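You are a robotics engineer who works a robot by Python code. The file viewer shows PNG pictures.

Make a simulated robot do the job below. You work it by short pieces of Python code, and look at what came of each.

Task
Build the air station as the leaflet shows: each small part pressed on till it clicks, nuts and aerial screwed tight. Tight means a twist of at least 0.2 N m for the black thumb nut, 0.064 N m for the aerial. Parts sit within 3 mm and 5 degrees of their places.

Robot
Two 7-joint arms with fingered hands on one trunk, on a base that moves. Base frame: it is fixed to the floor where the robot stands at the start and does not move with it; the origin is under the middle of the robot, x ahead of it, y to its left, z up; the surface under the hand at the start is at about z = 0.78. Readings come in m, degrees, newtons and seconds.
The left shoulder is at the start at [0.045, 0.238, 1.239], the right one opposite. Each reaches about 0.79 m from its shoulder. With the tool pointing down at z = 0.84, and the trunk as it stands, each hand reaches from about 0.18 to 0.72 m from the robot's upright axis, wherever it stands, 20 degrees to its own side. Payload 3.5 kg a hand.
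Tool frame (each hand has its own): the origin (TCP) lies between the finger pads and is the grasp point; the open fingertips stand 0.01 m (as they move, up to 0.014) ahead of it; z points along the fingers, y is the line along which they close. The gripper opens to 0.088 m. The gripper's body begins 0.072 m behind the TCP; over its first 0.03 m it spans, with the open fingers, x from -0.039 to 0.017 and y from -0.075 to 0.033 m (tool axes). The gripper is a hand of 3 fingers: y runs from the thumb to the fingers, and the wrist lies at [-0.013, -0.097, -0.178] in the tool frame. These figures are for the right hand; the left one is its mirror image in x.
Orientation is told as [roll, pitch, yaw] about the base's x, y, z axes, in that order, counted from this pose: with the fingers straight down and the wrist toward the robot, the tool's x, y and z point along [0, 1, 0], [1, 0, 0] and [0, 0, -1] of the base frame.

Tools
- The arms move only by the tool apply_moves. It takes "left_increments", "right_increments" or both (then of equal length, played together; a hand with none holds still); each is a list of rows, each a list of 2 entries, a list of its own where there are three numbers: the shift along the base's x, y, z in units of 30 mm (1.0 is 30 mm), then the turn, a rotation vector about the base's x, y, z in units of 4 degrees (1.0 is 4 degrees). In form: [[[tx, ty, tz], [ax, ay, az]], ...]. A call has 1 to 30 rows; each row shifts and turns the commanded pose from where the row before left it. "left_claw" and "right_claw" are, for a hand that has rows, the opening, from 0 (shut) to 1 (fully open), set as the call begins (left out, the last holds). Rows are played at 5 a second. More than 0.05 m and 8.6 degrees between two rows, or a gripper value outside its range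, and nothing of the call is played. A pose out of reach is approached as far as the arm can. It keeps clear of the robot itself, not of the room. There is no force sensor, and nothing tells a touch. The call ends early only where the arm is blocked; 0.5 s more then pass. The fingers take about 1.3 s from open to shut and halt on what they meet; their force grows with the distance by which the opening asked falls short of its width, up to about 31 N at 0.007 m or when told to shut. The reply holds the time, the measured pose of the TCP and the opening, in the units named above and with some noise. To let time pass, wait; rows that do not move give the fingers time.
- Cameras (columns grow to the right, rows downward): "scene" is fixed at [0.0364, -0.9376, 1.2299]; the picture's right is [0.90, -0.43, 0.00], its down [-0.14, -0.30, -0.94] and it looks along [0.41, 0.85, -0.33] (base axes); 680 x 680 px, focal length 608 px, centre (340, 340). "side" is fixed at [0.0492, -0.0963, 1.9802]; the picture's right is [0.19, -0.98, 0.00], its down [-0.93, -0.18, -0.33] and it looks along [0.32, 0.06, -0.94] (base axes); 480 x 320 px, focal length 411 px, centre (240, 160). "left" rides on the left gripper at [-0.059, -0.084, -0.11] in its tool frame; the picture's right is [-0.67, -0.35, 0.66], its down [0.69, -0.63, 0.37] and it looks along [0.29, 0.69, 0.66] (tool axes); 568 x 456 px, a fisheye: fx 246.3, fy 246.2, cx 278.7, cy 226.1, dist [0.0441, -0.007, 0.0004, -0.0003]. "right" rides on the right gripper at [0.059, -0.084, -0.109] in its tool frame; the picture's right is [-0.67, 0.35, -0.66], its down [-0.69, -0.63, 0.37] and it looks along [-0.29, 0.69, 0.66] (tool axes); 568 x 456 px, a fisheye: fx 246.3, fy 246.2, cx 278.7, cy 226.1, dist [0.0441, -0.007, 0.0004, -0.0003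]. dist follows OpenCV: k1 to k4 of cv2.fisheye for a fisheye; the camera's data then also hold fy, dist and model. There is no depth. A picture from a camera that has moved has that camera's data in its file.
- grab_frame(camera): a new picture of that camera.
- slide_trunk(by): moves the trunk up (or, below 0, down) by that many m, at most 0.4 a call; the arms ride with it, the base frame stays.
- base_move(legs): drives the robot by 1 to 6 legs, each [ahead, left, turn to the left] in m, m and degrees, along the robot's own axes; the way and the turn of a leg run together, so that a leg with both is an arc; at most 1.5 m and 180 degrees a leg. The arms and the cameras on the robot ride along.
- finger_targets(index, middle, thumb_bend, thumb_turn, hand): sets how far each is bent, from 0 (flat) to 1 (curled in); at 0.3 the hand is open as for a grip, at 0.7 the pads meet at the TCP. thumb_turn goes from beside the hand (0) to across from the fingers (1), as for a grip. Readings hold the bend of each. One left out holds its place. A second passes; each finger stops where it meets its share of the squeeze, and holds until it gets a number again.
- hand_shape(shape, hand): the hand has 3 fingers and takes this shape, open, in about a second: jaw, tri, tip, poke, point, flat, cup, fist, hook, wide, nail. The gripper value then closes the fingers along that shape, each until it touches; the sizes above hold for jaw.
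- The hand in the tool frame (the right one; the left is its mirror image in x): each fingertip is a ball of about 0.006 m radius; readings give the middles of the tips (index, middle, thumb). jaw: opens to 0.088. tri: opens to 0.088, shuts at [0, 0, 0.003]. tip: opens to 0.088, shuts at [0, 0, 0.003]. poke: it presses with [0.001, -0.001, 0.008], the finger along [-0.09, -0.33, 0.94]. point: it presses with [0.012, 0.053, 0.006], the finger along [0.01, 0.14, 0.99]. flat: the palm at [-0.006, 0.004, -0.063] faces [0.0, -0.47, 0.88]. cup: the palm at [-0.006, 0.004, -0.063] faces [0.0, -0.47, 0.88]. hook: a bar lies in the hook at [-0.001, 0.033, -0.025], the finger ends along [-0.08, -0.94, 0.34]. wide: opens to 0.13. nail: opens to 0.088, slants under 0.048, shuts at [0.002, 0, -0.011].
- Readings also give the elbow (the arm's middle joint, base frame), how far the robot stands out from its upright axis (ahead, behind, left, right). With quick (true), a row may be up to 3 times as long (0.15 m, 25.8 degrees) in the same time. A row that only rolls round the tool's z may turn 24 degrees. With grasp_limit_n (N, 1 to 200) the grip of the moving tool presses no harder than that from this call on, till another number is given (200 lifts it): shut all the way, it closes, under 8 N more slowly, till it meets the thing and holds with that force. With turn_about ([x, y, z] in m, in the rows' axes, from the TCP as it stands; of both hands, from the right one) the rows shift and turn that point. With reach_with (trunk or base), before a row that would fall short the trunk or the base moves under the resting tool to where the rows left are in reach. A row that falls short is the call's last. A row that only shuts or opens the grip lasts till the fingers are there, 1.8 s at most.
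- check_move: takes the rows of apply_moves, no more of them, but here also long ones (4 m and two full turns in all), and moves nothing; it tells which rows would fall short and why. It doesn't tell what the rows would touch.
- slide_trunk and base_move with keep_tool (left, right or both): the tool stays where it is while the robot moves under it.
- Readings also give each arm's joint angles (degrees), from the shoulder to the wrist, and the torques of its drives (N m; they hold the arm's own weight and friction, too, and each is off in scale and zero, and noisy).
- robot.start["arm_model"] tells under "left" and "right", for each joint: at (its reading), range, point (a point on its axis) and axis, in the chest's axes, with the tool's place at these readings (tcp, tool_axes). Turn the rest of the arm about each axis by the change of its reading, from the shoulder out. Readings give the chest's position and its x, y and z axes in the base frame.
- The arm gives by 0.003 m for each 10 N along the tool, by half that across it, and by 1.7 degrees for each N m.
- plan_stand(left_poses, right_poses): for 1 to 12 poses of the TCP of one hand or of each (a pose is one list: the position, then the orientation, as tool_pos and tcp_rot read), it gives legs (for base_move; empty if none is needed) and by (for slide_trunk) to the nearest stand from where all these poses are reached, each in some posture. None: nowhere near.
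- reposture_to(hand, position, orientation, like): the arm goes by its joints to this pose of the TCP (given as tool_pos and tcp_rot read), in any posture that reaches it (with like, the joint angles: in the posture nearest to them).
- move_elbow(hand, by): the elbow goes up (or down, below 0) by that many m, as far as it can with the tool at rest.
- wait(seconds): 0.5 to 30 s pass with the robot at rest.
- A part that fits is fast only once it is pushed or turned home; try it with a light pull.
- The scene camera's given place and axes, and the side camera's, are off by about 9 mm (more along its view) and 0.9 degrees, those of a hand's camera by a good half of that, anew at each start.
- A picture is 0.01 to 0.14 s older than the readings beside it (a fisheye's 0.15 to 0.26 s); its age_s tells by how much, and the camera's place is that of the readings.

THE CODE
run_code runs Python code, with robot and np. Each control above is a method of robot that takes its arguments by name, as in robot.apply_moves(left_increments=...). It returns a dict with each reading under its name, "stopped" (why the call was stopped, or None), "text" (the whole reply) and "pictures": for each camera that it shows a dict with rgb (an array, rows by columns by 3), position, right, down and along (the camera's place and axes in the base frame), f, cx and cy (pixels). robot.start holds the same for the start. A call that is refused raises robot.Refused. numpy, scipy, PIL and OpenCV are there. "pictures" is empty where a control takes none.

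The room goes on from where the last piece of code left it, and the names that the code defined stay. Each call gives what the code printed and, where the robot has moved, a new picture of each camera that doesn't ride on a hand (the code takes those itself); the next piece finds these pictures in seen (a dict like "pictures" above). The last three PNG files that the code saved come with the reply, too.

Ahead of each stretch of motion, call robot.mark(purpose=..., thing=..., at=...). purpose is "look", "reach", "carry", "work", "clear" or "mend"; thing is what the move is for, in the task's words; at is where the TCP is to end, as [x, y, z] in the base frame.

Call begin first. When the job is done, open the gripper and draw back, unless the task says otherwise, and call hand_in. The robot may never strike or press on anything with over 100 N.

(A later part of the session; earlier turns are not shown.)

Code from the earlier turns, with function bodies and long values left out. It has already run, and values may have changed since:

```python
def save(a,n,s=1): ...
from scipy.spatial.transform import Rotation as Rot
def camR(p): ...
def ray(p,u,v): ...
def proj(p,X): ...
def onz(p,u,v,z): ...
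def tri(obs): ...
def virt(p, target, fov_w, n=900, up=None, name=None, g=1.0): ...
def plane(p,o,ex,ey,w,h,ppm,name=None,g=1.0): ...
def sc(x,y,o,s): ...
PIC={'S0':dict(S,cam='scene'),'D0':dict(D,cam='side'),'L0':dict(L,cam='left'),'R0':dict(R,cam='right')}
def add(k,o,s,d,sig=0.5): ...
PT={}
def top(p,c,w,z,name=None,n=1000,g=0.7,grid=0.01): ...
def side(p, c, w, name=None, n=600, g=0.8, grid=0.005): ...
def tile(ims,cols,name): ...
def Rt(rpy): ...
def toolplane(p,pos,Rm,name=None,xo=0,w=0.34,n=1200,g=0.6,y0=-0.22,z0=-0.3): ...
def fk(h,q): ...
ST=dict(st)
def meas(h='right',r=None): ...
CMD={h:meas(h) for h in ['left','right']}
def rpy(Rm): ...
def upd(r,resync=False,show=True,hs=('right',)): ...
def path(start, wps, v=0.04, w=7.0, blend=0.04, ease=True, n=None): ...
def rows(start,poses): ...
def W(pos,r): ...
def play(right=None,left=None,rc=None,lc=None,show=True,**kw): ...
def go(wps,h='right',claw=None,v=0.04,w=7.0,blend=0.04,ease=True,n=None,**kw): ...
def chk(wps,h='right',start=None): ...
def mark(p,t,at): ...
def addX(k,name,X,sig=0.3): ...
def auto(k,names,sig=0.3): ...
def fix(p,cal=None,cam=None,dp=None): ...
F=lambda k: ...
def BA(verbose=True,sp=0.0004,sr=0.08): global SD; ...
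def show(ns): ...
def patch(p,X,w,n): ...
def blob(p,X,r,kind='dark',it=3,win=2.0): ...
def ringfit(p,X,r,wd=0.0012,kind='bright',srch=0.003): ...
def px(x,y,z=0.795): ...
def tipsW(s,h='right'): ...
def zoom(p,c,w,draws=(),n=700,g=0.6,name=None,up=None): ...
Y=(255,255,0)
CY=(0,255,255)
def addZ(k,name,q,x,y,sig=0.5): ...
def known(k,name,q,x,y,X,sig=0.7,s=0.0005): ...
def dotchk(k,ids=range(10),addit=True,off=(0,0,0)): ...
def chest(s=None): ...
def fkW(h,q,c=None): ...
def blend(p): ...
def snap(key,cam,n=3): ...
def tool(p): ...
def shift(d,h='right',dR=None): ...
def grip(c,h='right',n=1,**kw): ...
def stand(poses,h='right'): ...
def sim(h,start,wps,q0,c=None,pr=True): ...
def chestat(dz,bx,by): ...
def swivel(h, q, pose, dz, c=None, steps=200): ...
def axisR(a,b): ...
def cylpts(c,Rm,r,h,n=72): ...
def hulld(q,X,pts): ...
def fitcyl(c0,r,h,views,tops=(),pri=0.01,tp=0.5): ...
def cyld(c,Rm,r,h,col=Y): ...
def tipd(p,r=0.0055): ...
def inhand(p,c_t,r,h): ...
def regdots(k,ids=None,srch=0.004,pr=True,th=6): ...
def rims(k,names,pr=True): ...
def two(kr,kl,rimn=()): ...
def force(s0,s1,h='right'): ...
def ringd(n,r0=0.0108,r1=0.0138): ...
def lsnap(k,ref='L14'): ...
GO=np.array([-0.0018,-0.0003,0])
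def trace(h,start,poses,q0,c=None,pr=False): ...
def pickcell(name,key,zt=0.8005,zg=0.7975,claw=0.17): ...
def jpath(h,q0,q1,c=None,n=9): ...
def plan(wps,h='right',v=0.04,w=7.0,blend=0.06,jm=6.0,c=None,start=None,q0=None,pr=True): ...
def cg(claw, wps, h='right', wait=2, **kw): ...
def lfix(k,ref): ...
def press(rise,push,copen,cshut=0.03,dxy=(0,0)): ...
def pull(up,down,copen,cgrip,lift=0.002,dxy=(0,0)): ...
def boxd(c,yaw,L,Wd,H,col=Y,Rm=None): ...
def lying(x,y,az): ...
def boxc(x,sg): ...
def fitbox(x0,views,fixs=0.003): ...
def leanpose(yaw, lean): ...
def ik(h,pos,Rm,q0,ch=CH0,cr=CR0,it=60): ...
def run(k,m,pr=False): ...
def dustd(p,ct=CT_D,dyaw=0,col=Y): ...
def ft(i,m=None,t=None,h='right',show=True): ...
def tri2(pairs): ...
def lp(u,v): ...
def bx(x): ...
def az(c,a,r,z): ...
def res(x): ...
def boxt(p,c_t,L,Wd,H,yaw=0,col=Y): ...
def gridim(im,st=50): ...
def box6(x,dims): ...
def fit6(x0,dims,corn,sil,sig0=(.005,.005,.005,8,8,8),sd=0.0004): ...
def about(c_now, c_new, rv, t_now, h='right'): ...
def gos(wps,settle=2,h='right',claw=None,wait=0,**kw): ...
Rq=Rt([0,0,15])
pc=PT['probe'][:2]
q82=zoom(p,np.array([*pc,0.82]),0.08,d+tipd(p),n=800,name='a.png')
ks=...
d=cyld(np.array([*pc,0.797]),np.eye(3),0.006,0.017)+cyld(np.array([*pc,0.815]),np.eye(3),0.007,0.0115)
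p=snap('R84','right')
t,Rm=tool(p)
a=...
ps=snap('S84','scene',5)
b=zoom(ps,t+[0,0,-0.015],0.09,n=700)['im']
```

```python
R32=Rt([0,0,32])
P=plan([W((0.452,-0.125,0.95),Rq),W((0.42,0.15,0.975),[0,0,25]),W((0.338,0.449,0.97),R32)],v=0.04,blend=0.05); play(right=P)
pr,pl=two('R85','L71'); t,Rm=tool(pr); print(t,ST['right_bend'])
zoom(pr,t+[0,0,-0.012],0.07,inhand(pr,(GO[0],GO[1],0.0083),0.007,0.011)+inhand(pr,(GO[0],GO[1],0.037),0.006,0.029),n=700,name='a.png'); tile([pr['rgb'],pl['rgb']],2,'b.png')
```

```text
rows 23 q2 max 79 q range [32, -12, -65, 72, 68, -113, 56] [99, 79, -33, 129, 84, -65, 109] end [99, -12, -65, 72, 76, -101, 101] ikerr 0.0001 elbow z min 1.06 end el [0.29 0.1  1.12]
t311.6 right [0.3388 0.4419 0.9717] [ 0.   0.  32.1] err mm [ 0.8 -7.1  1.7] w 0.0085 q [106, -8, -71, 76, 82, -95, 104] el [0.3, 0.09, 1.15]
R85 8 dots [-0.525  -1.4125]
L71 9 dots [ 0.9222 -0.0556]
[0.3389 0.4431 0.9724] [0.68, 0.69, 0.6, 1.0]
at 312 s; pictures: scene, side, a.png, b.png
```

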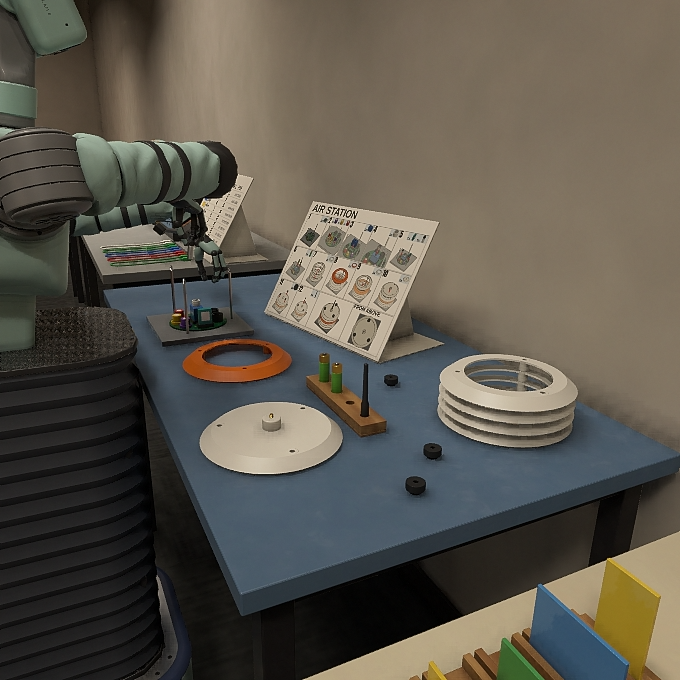

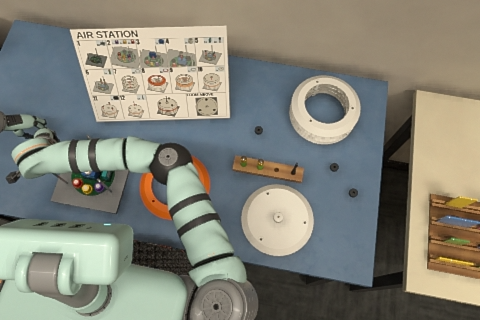

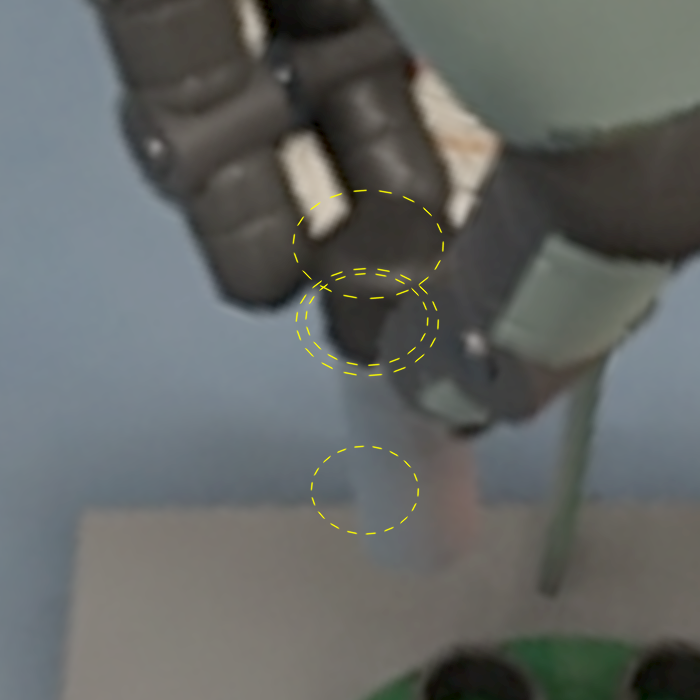

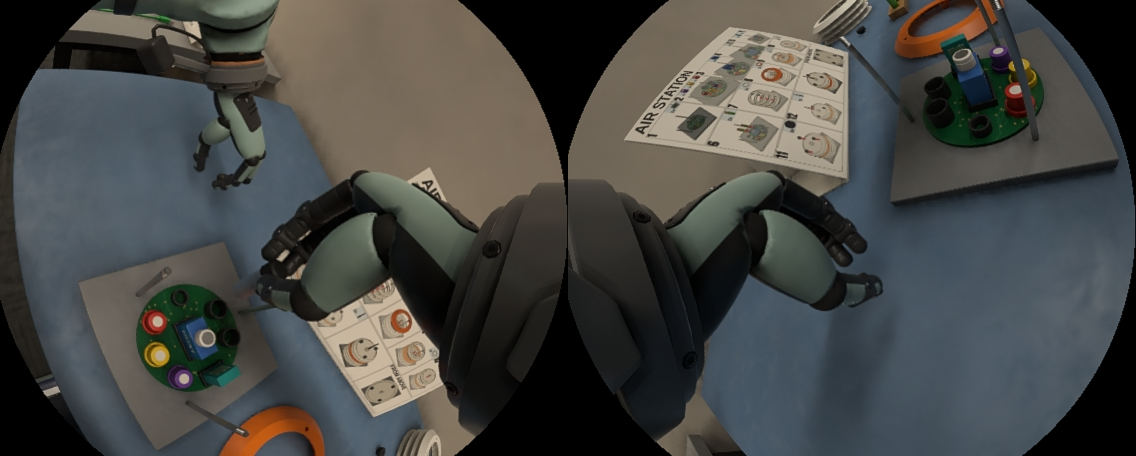

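```python
q85=zoom(pr,t+[0,0,-0.012],0.07,n=700); ps=snap('S85','scene',5); qs=zoom(ps,t+[0,0,-0.015],0.09,n=700); pd=snap('D85','side',5)
print(ST['right_fingertips'])
hc=t+Rm@np.array([-0.002,-0.002,0.003])
d_=ray(q85,422,528); o_=q85['position']; b_=np.dot(o_-hc,d_); disc=b_**2-(np.sum((o_-hc)**2)-0.0345**2); bt=o_+d_*(-b_+np.sqrt(disc))
ax=(hc-bt)/0.0345; print('bottom in tool',(bt-t)@Rm,'axis',ax)
dd=cyld(bt,axisR(0,0),0.006,0)+[('line',[bt,bt+ax*0.04],Y)]
tile([zoom(pr,t+[0,0,-0.012],0.07,dd,n=700)['im'],zoom(ps,t+[0,0,-0.015],0.09,dd,n=700)['im']],2,'a.png')
rv=np.cross(ax,[0,0,1]); rv=rv/np.linalg.norm(rv)*np.degrees(np.arccos(ax[2])); print(rv)
Rn=Rot.from_rotvec(np.radians([0,0,10])).as_matrix()@Rot.from_rotvec(np.radians(rv)).as_matrix()@Rm; print(rpy(Rn))
CMD['right']=meas('right')
print(chk([W((0.340,0.448,0.95),Rn),W((0.340,0.448,0.835),Rn)]))
```

```text
[[0.0056, 0.0078, 0.0026], [-0.0098, 0.008, 0.0021], [-0.0005, -0.0144, -0.0003]]
bottom in tool [-0.0042 -0.0082  0.0369] axis [0.1192 0.1474 0.9819]
[ 8.4982 -6.87    0.    ]
[  3.6369 -10.4147  41.8072]
every row is in reach
right fingertips at the last pose, as now bent (base frame): [[0.343, 0.459, 0.833], [0.353, 0.448, 0.833], [0.33, 0.44, 0.832]]
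{'stopped': None, 'text': 'every row is in reach\nright fingertips at the last pose, as now bent (base frame): [[0.343, 0.459, 0.833], [0.353, 0.448, 0.833], [0.33, 0.44, 0.832]]', 'every row is in reach': '', 'right fingertips at the last pose, as now bent (base frame)': [[0.343, 0.459, 0.833], [0.353, 0.448, 0.833], [0.33, 0.44, 0.832]], 'pictures': {}}
at 312 s; pictures: scene, side, a.png
```

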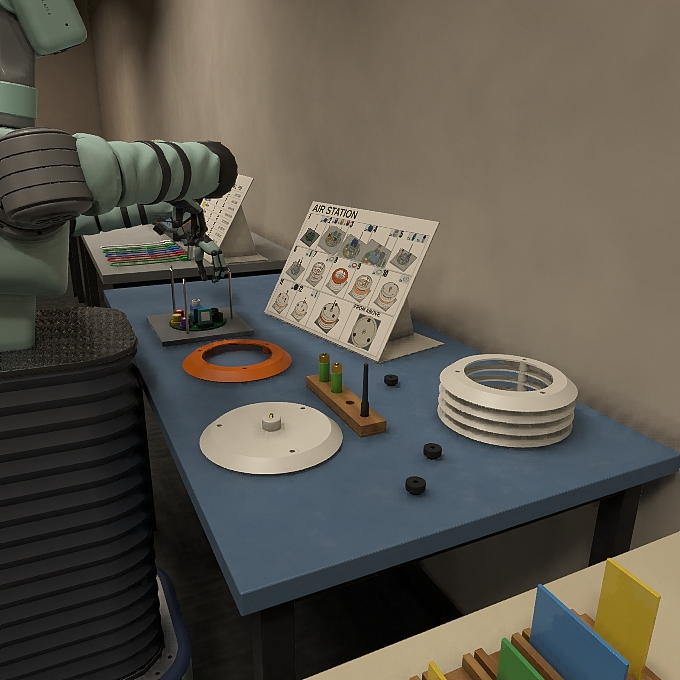

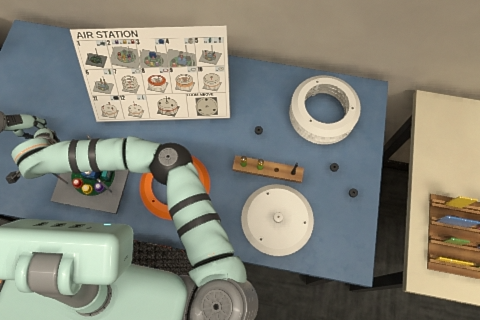

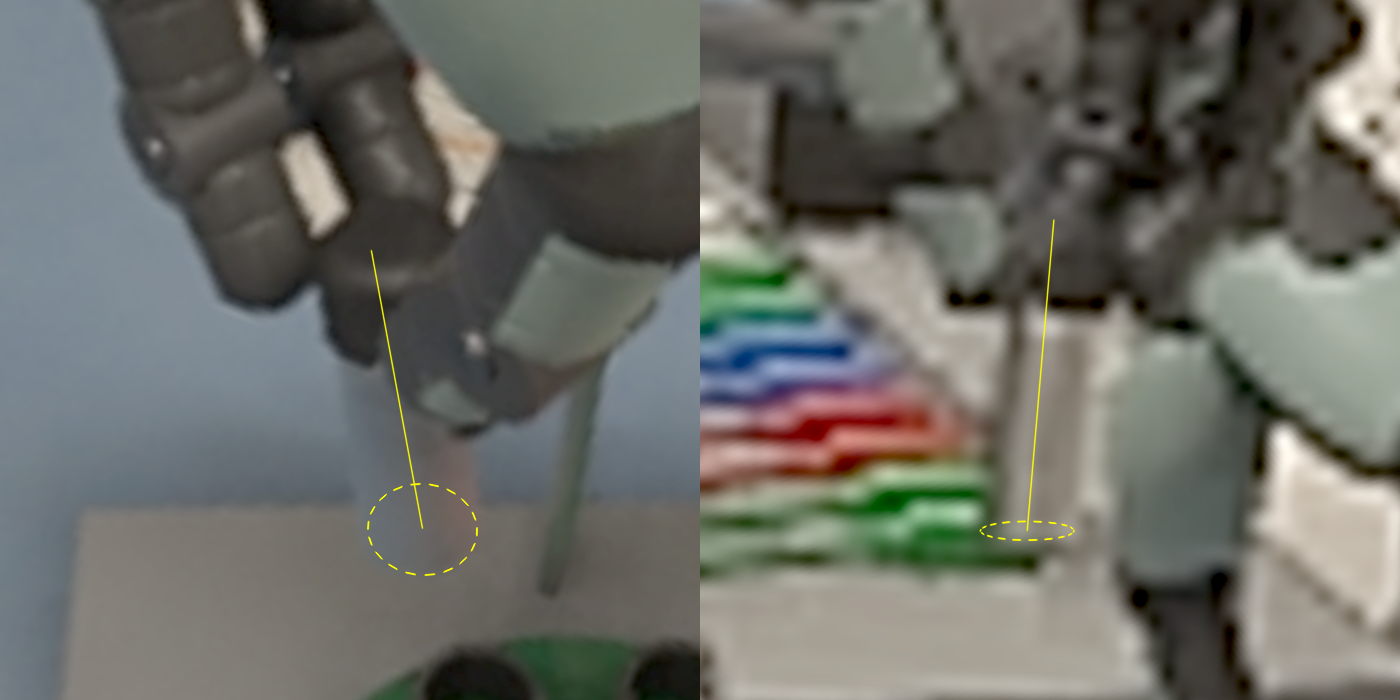

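```python
bt_t=(bt-t)@Rm; SP=np.array([0.3393,0.4478,0.808])
tg=SP+[0,0,0.013]-Rn@bt_t-[0.001,0.002,0]
gos([W((tg[0],tg[1],0.93),Rn),W(tg,Rn)],v=0.025,w=4,blend=0.02,settle=2)
snap('R86','right'); pl=lsnap('L72','L71'); o_=regdots('R86',pr=False); print(len(o_)); BA(sp=0.0006,verbose=False); pr=F('R86'); pl=F('L72'); t,Rm=tool(pr); print(t,ST['right_bend'],ST['right_fingertips'])
d=cyld(SP+[0,0,0.013],np.eye(3),0.006,0.029)+[('circ',SP,0.0065,CY),('circ',SP,0.0092,CY)]
qa=zoom(pr,SP+[0,0,0.02],0.07,d,n=780,g=0.5); qb=zoom(pl,SP+[0,0,0.022],0.07,d,n=780,g=0.45)
tile([qa['im'],qb['im']],2,'a.png')
```

```text
t313.9 right [0.3372 0.4478 0.8589] [  4.  -10.1  41.5] err mm [-0.9 -0.3 -0. ] w 0.0085 q [98, -7, -91, 80, 53, -67, 107] el [0.31, 0.07, 1.1]
5
[0.3377 0.4487 0.8588] [0.68, 0.69, 0.6, 1.0] [[0.0056, 0.0078, 0.0026], [-0.0098, 0.008, 0.0021], [-0.0005, -0.0144, -0.0003]]
at 314 s; pictures: scene, side, a.png
```

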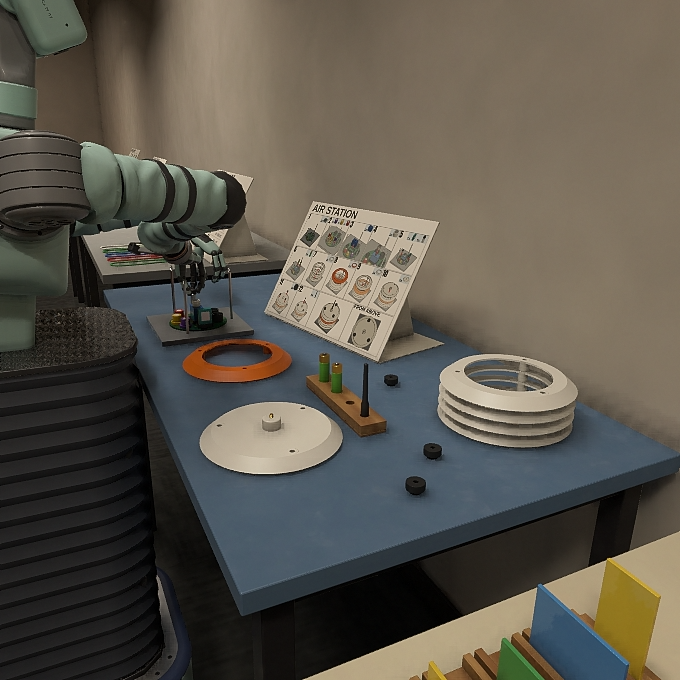

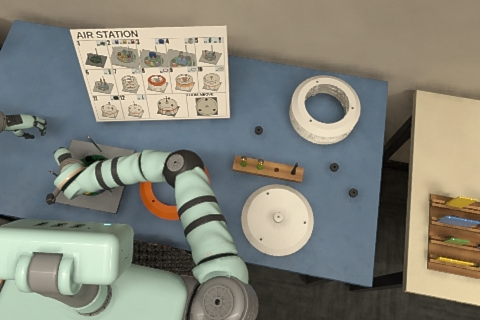

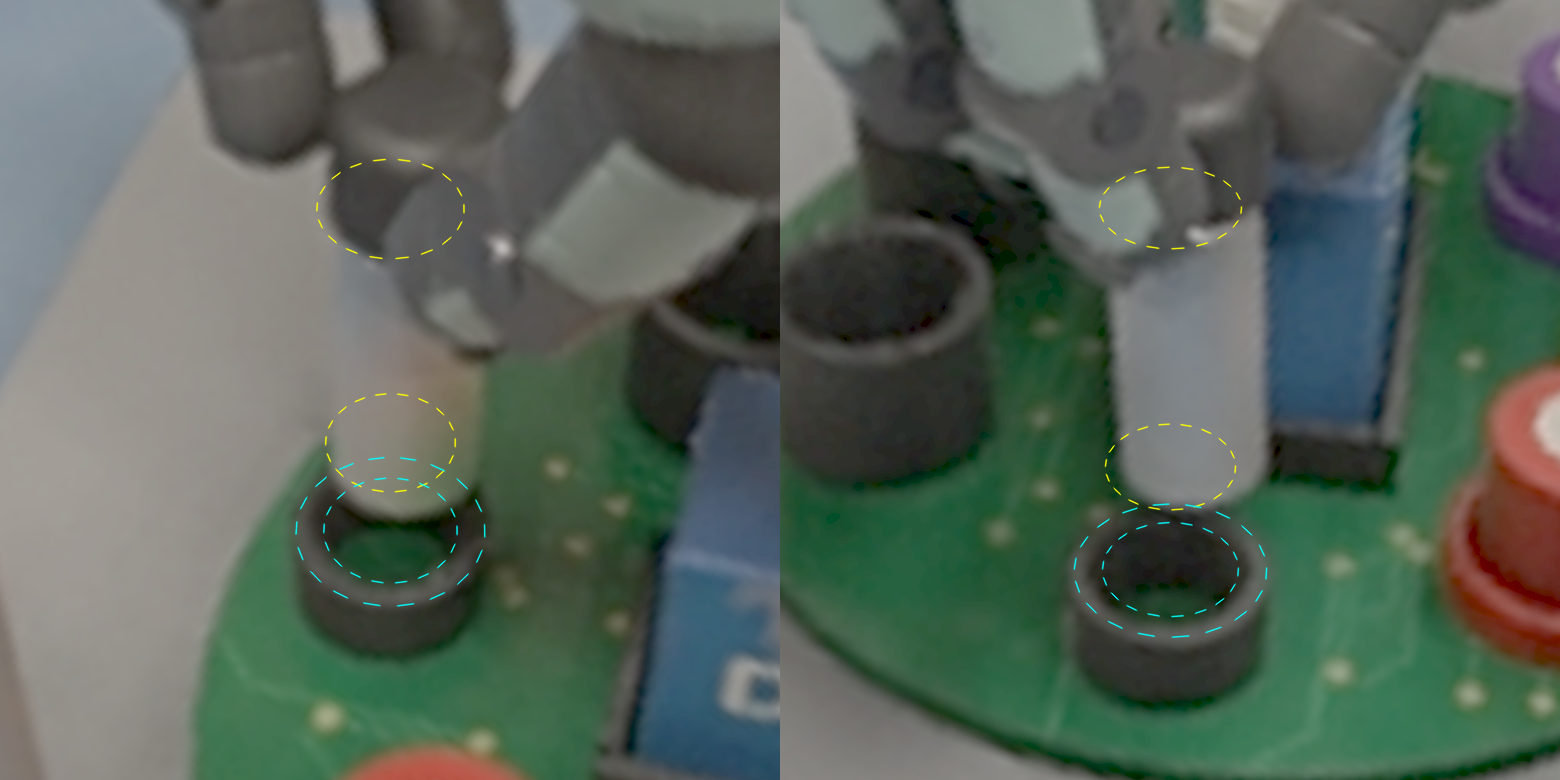

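```python
qa=zoom(pr,SP+[0,0,0.02],0.07,n=780,g=0.8); qb=zoom(pl,SP+[0,0,0.022],0.07,n=780,g=0.8)
def fitc(c0,r,h,views,tops=()):
    c,Rr_,s=fitcyl(np.array(c0),r,h,views,tops); print('bottom',c.round(4),'axis',Rr_[:,2].round(3),s.fun.round(1)); return c,Rr_
cb,Rc=fitc(SP+[-0.002,0,0.011],0.0064,0.040,[(qa,np.array([(345,482),(372,510),(405,520),(440,512),(470,488),(482,380),(340,290)],float),3),(qb,np.array([(335,330),(340,450),(489,280),(490,440),(370,497),(415,510),(462,497)],float),3)],[(qa,np.array([418,102.]),6)])
so,e=tri([(qa,392,531),(qb,386,573)]); print('socket',so,e)
for q_,p_ in((qa,pr),(qb,pl)): print(ringfit(p_,np.array([so[0],so[1],so[2]]),0.008,0.001))
d=cyld(cb,Rc,0.006,0.040)+[('circ',so,0.0068,CY),('circ',so,0.0094,CY)]
tile([zoom(pr,SP+[0,0,0.02],0.07,d,n=780,g=0.7)['im'],zoom(pl,SP+[0,0,0.022],0.07,d,n=780,g=0.7)['im']],2,'a.png')
```

```text
bottom [0.3373 0.4458 0.8203] axis [ 0.038 -0.013  0.999] [-1.9 -0.9  0.1 -0.5 -0.  -0.1 -1.2  0.9  1.7  2.7  2.3  0.5  1.7  1.5  0.4  2.7  0.  -0.2  0.1  0.   0.1]
socket [0.3397 0.4477 0.8072] [array([-0.0053,  0.0077]), array([-0.0067, -0.0067])]
[0.3394 0.4481 0.8072]
[0.3393 0.4484 0.8072]
at 314 s; pictures: a.png
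```

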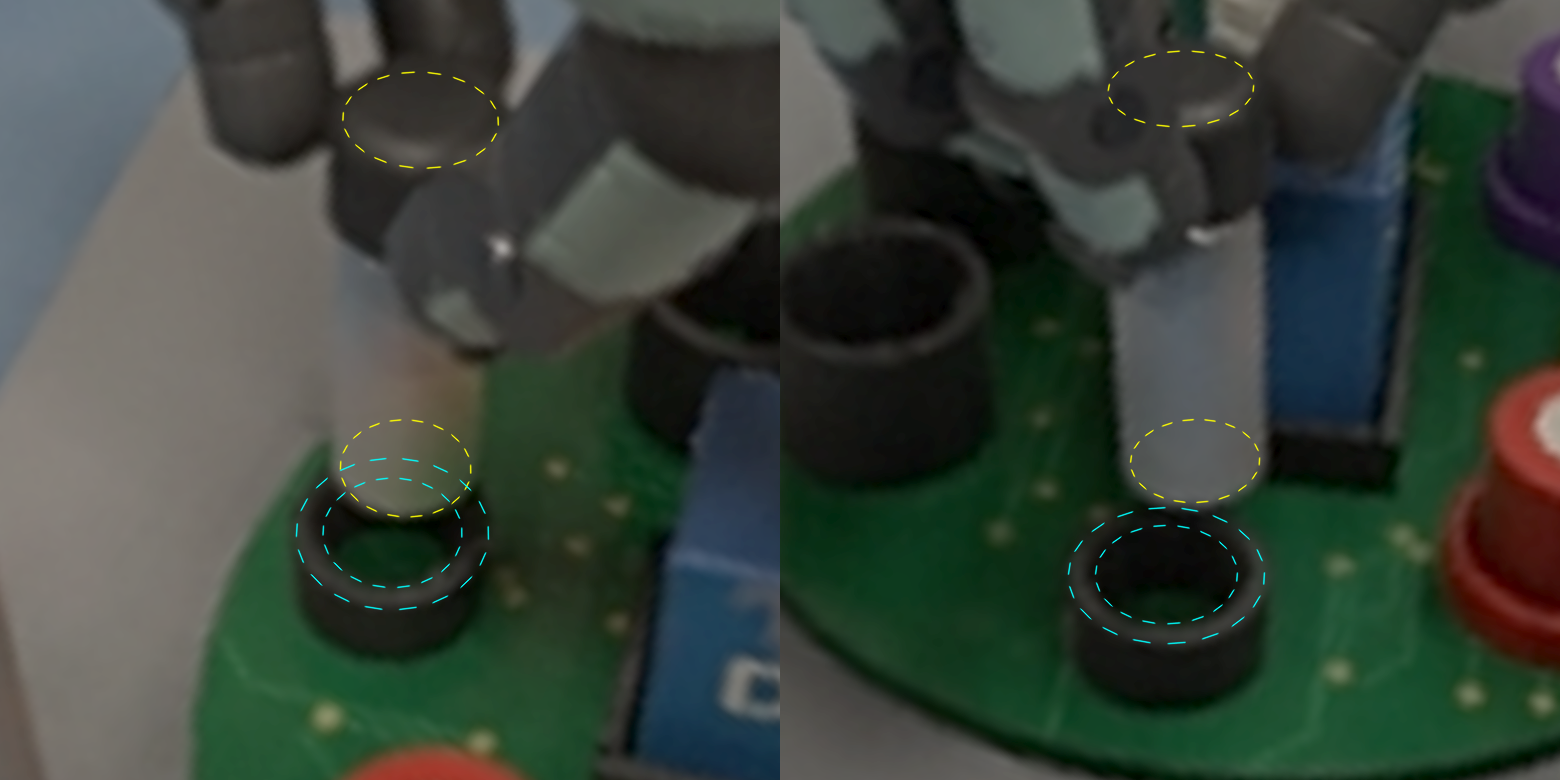

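```python
gos([about(cb,(0.3396,0.4479,0.8103),(-0.7,-1.8,0),t)],v=0.004,w=2,settle=2)
snap('R87','right'); pl=lsnap('L73','L71'); pr=F('R87'); t,Rm=tool(pr); print(t,ST['right_bend'])
d=cyld(np.array([0.3396,0.4479,0.8103]),np.eye(3),0.0066,0.029)+[('circ',so,0.0094,CY)]
qa=zoom(pr,SP+[0,0,0.012],0.06,d,n=780,g=0.6); qb=zoom(pl,SP+[0,0,0.014],0.06,d,n=780,g=0.6)
tile([qa['im'],qb['im']],2,'a.png')
```

```text
t315.4 right [0.3393 0.4523 0.8496] [  2.  -11.1  42. ] err mm [0.1 1.6 0.7] w 0.0085 q [97, -8, -92, 78, 51, -68, 107] el [0.3, 0.08, 1.1]
[0.339  0.4524 0.8493] [0.68, 0.69, 0.6, 1.0]
at 315 s; pictures: scene, side, a.png
```

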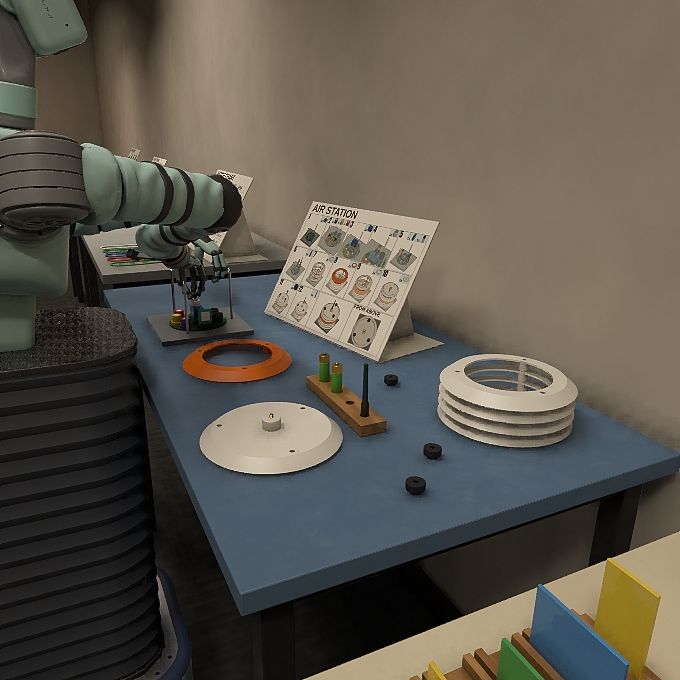

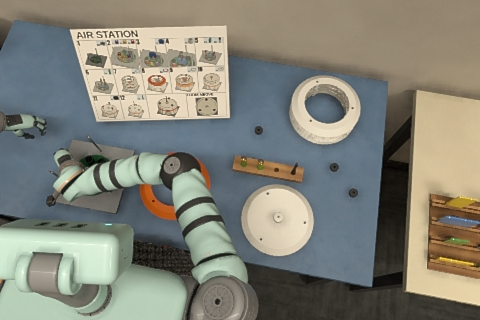

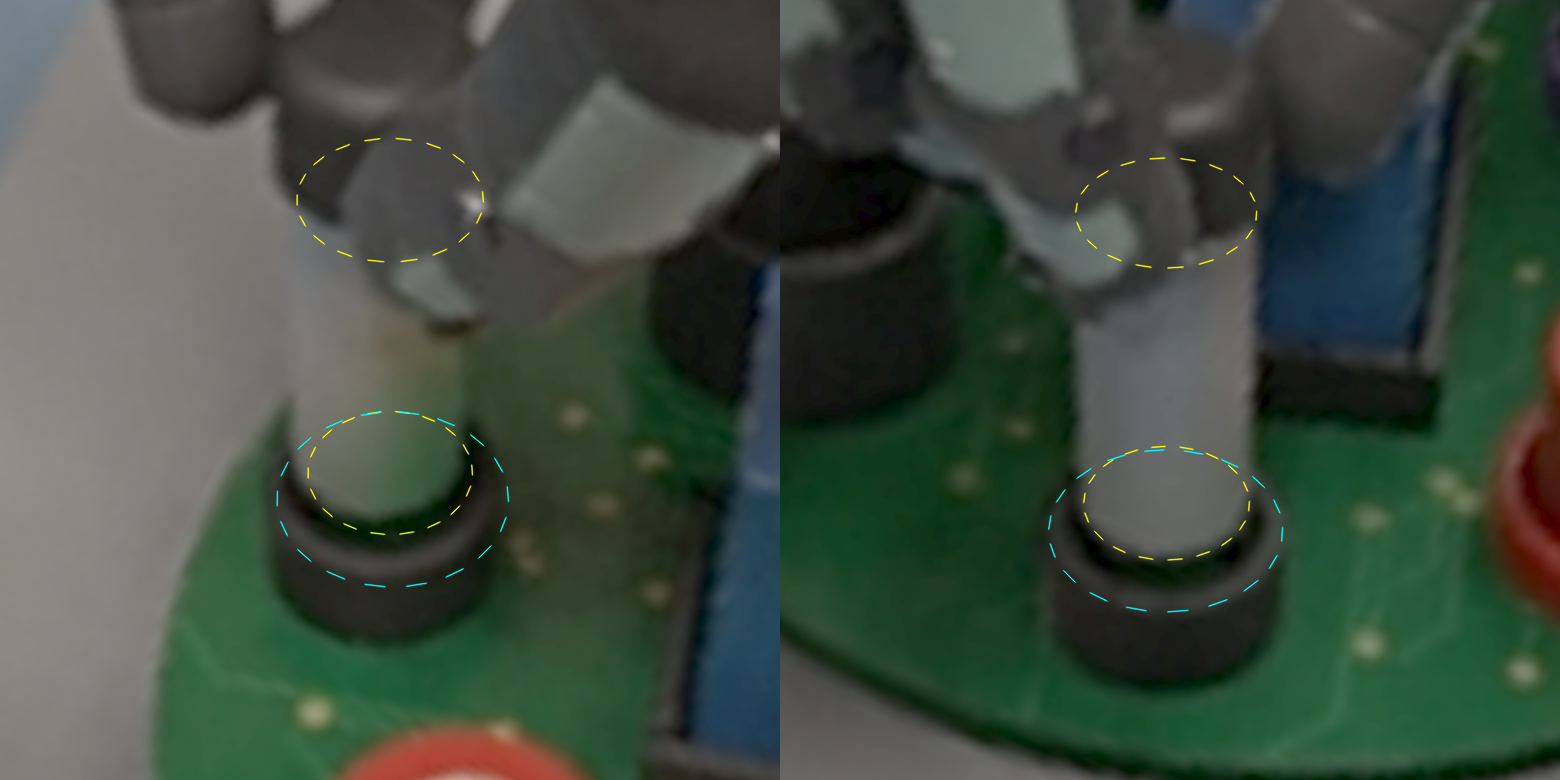

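```python
s0=dict(ST)
gos([shift([0,-0.0003,-0.001]),shift([0,-0.0003,-0.0095])],v=0.0025,blend=0.0002,ease=False,settle=2); print(force(s0,ST).round(1),ST['right_bend'])
snap('R88','right'); pl=lsnap('L74','L71'); pr=F('R88'); t,Rm=tool(pr); print(t)
d=cyld(np.array([0.3396,0.4479,0.7990]),np.eye(3),0.0066,0.029)+[('circ',np.array([0.3396,0.4479,0.839]),0.007,Y),('circ',so,0.0094,CY)]
qa=zoom(pr,SP+[0,0,0.012],0.06,d,n=780,g=0.6); qb=zoom(pl,SP+[0,0,0.014],0.06,d,n=780,g=0.6)
tile([qa['im'],qb['im']],2,'a.png')
```

```text
t316.7 right [0.3385 0.4522 0.8386] [  2.  -11.1  42. ] err mm [-0.7  1.8 -0.8] w 0.0085 q [96, -9, -93, 77, 50, -67, 107] el [0.3, 0.08, 1.09]
[-0.2 -0.3  0.5] [0.68, 0.69, 0.6, 1.0]
[0.3381 0.4521 0.8393]
at 317 s; pictures: scene, side, a.png
```

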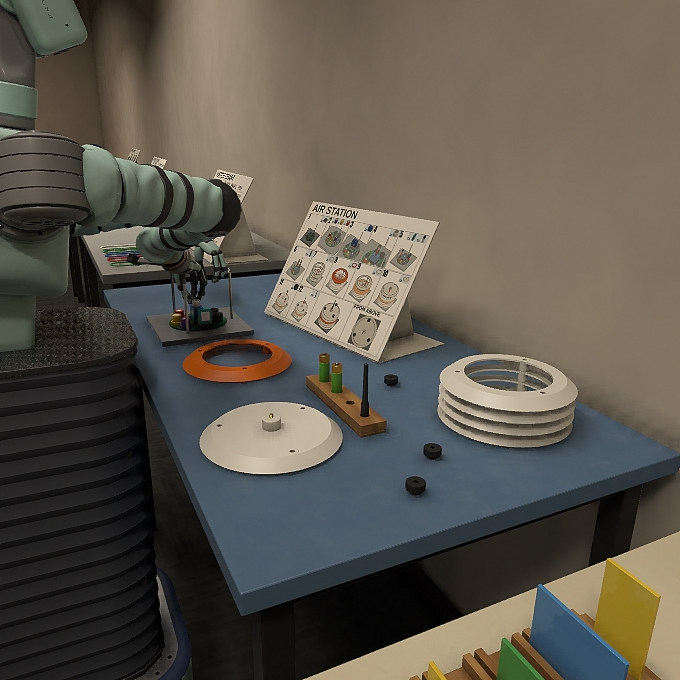

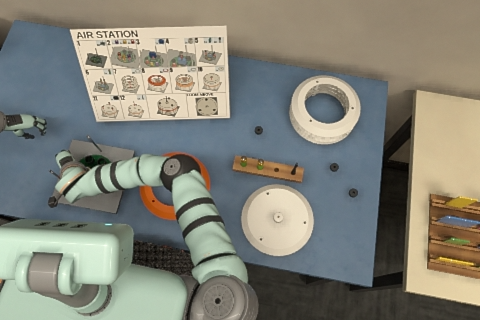

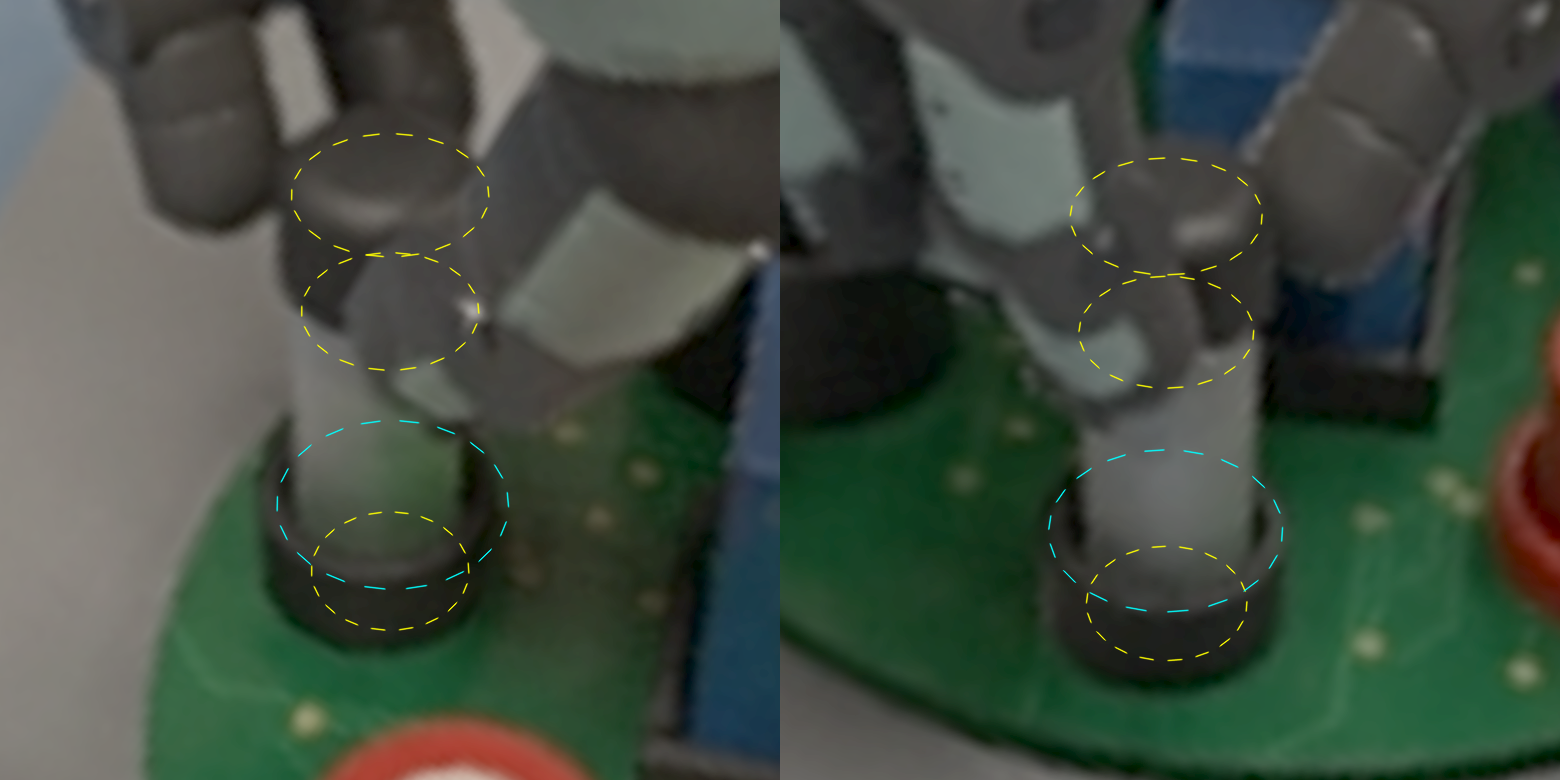

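```python
mark('work','probe',CMD['right'][0]-[0,0,0.003])
gos([shift([0.0004,0,-0.0075])],v=0.004,ease=False,settle=2); print(force(s0,ST).round(1),ST['right_bend'])
snap('R89','right'); pl=lsnap('L75','L71'); pr=F('R89'); t,Rm=tool(pr); print(t)
qa=zoom(pr,SP+[0,0,0.012],0.06,d,n=780,g=0.6); qb=zoom(pl,SP+[0,0,0.014],0.06,d,n=780,g=0.6)
tile([qa['im'],qb['im']],2,'a.png')
```

```text
t317.6 right [0.3398 0.452  0.8326] [  2.3 -11.1  42. ] err mm [0.2 1.6 0.7] w 0.009 q [92, -10, -91, 76, 48, -68, 105] el [0.3, 0.08, 1.08]
[ 1.5  0.3 -0.2] [0.68, 0.69, 0.6, 1.0]
[0.3396 0.4523 0.8334]
at 318 s; pictures: scene, side, a.png
```

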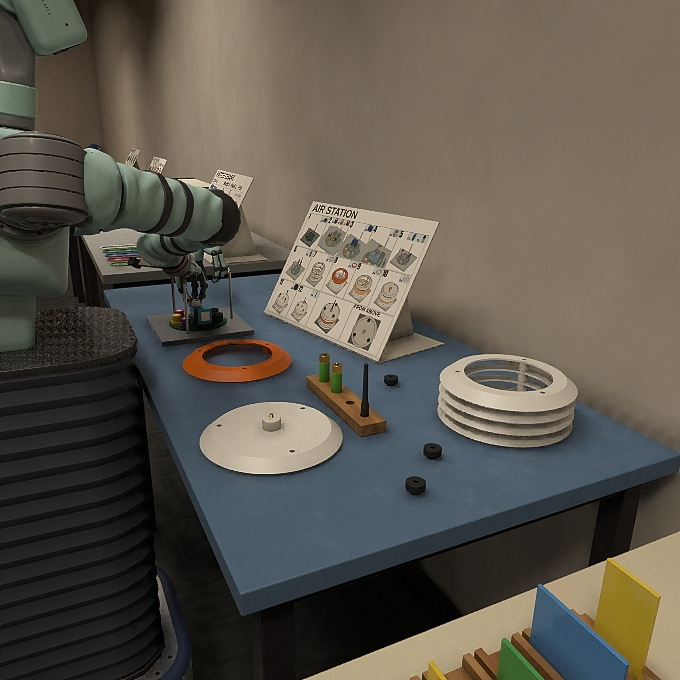

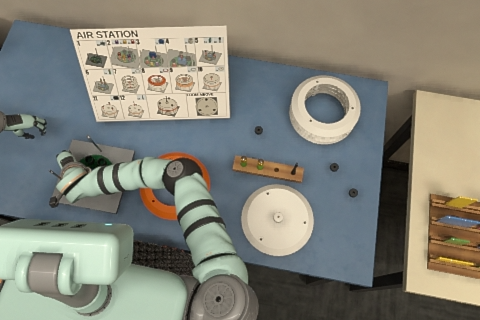

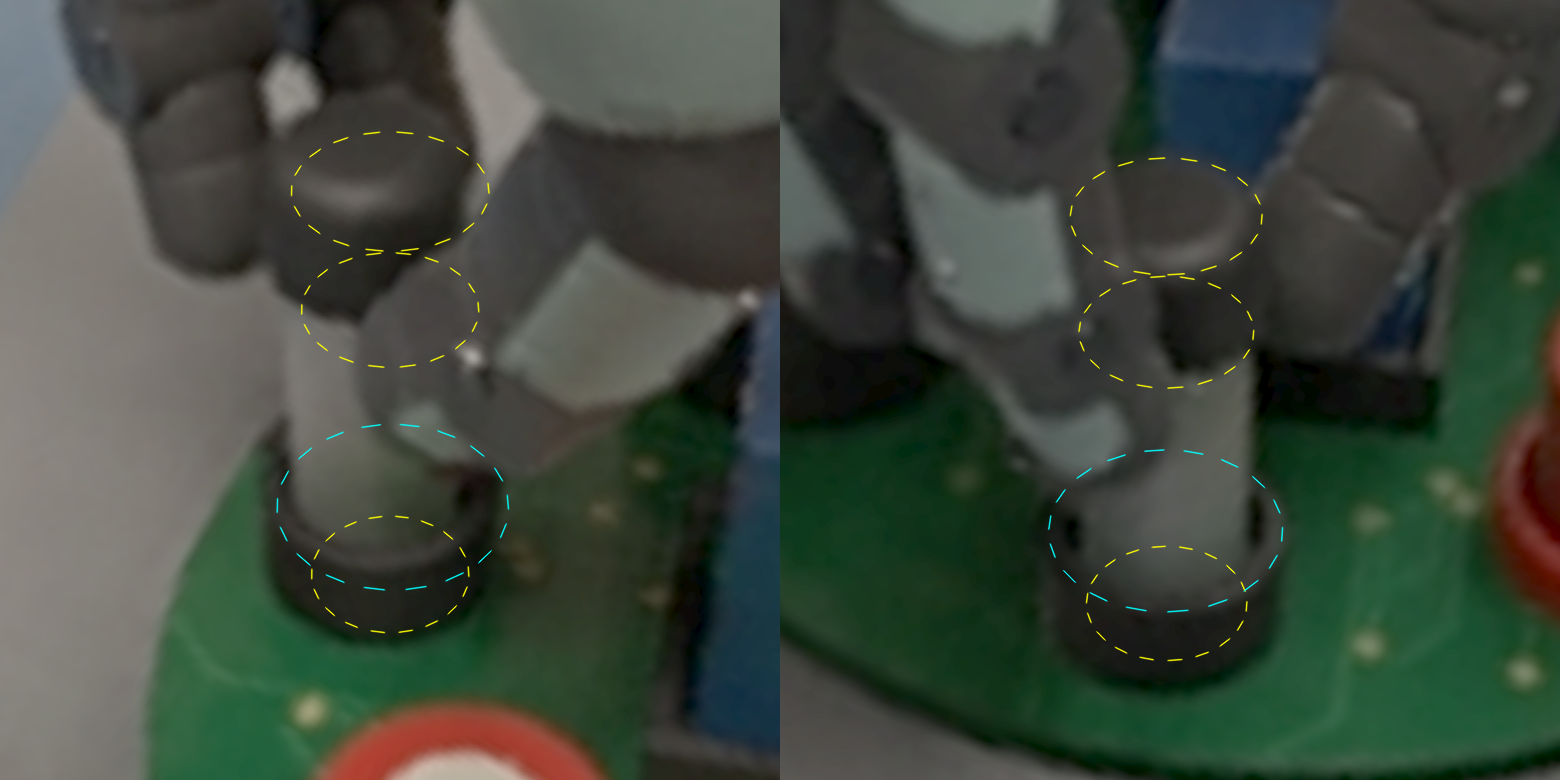

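```python
R48=Rt([0,0,48]); off=CMD['right'][0]-t; print(off)
tg=np.array([0.3396,0.4479,0.8535])-R48@np.array([-0.002,0.001,0])+np.array([0,-0.0015,0])
wps=[shift([0,0,0.008]),W(tg,R48)]
print(chk(wps+[W(tg-[0,0,0.016],R48)])['text'])
gos(wps,claw=0.2,wait=1,v=0.007,w=3.5,blend=0.004,settle=2); s0=dict(ST)
snap('R90','right'); pl=lsnap('L76','L71'); pr=F('R90'); t,Rm=tool(pr); print(t, t+Rm@np.array([-0.002,0.001,0]))
d=cyld(np.array([0.3396,0.4479,0.828]),np.eye(3),0.007,0.011)+[('circ',so,0.0094,CY)]
qa=zoom(pr,SP+[0,0,0.022],0.07,d+tipd(pr),n=780,g=0.55); qb=zoom(pl,SP+[0,0,0.024],0.07,d+tipd(pr),n=780,g=0.55)
tile([qa['im'],qb['im']],2,'a.png')
```

```text
[ 0.0001 -0.002  -0.0014]
every row is in reach
right fingertips at the last pose, as now bent (base frame): [[0.339, 0.459, 0.834], [0.35, 0.448, 0.835], [0.328, 0.437, 0.837]]
every row is in reach
right fingertips at the last pose, as now bent (base frame): [[0.339, 0.459, 0.834], [0.35, 0.448, 0.835], [0.328, 0.437, 0.837]]
t319.7 right [0.3366 0.4486 0.853 ] [ 0.2  0.1 47.7] err mm [-0.8  1.6 -0.5] w 0.0162 q [98, -10, -87, 71, 69, -67, 86] el [0.3, 0.09, 1.1]
[0.3363 0.4485 0.8538] [0.3385 0.4479 0.8538]
at 320 s; pictures: scene, side, a.png
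```

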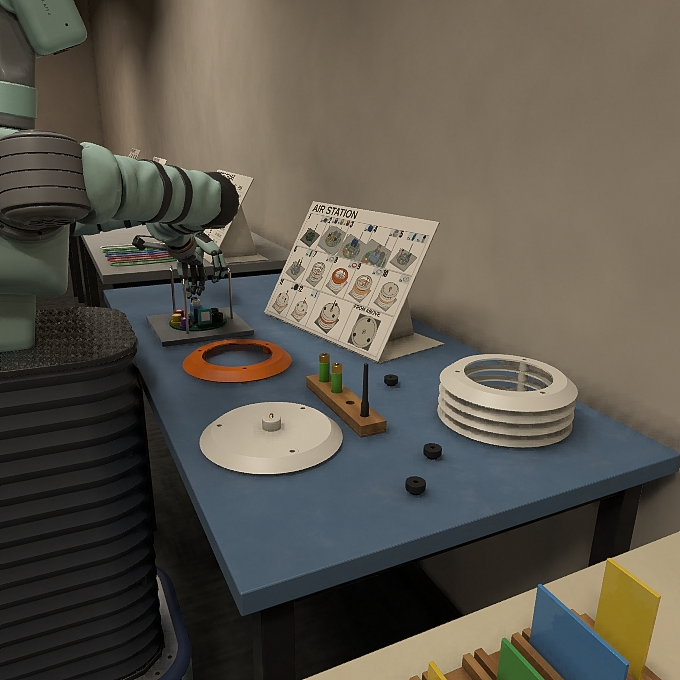

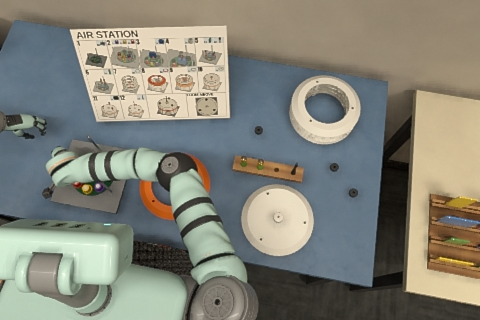

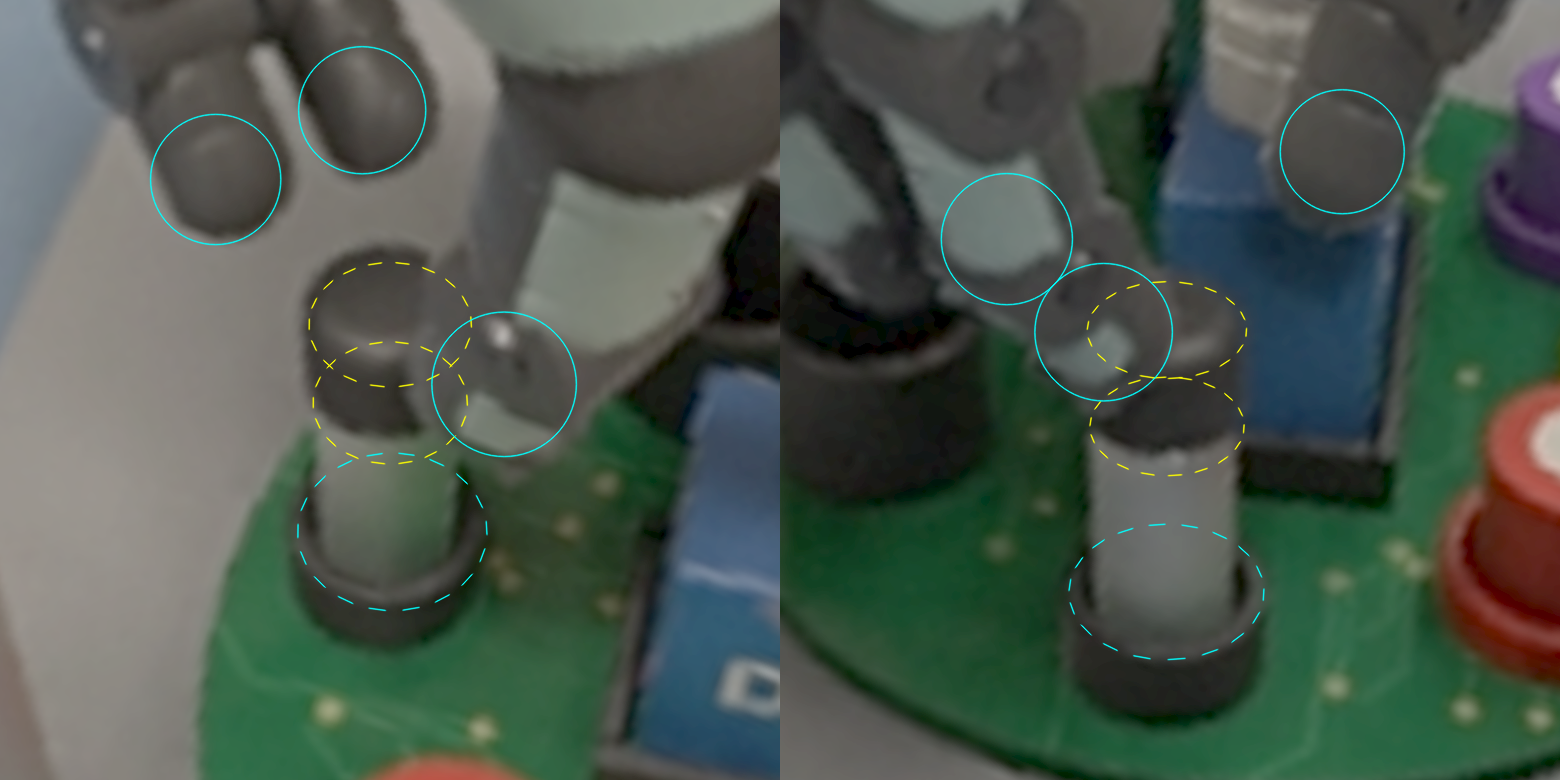

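```python
gos([shift([0.0012,0.0003,-0.002]),shift([0.0012,0.0003,-0.0125])],claw=0.01,wait=2,v=0.003,blend=0.0005,ease=False,settle=1); print(force(s0,ST).round(1),ST['right_bend'],ST['right_fingertips'])
snap('R91','right'); pl=lsnap('L77','L71'); pr=F('R91'); t,Rm=tool(pr); print(t)
qa=zoom(pr,SP+[0,0,0.022],0.07,d,n=780,g=0.55); qb=zoom(pl,SP+[0,0,0.024],0.07,d,n=780,g=0.55)
tile([qa['im'],qb['im']],2,'a.png')
```

```text
t322.2 right [0.3384 0.4489 0.849 ] [ 0.3 -0.3 47.7] err mm [-0.2  1.6  8. ] w 0.0 q [97, -10, -87, 70, 68, -66, 85] el [0.3, 0.09, 1.1]
[ 0.8  1.  17.6] [0.72, 0.72, 0.7, 1.0] [[0.0052, -0.0012, 0.0019], [-0.0092, -0.0001, 0.0019], [-0.0005, 0.0032, 0.0004]]
[0.3381 0.4489 0.8484]
at 322 s; pictures: scene, side, a.png
```

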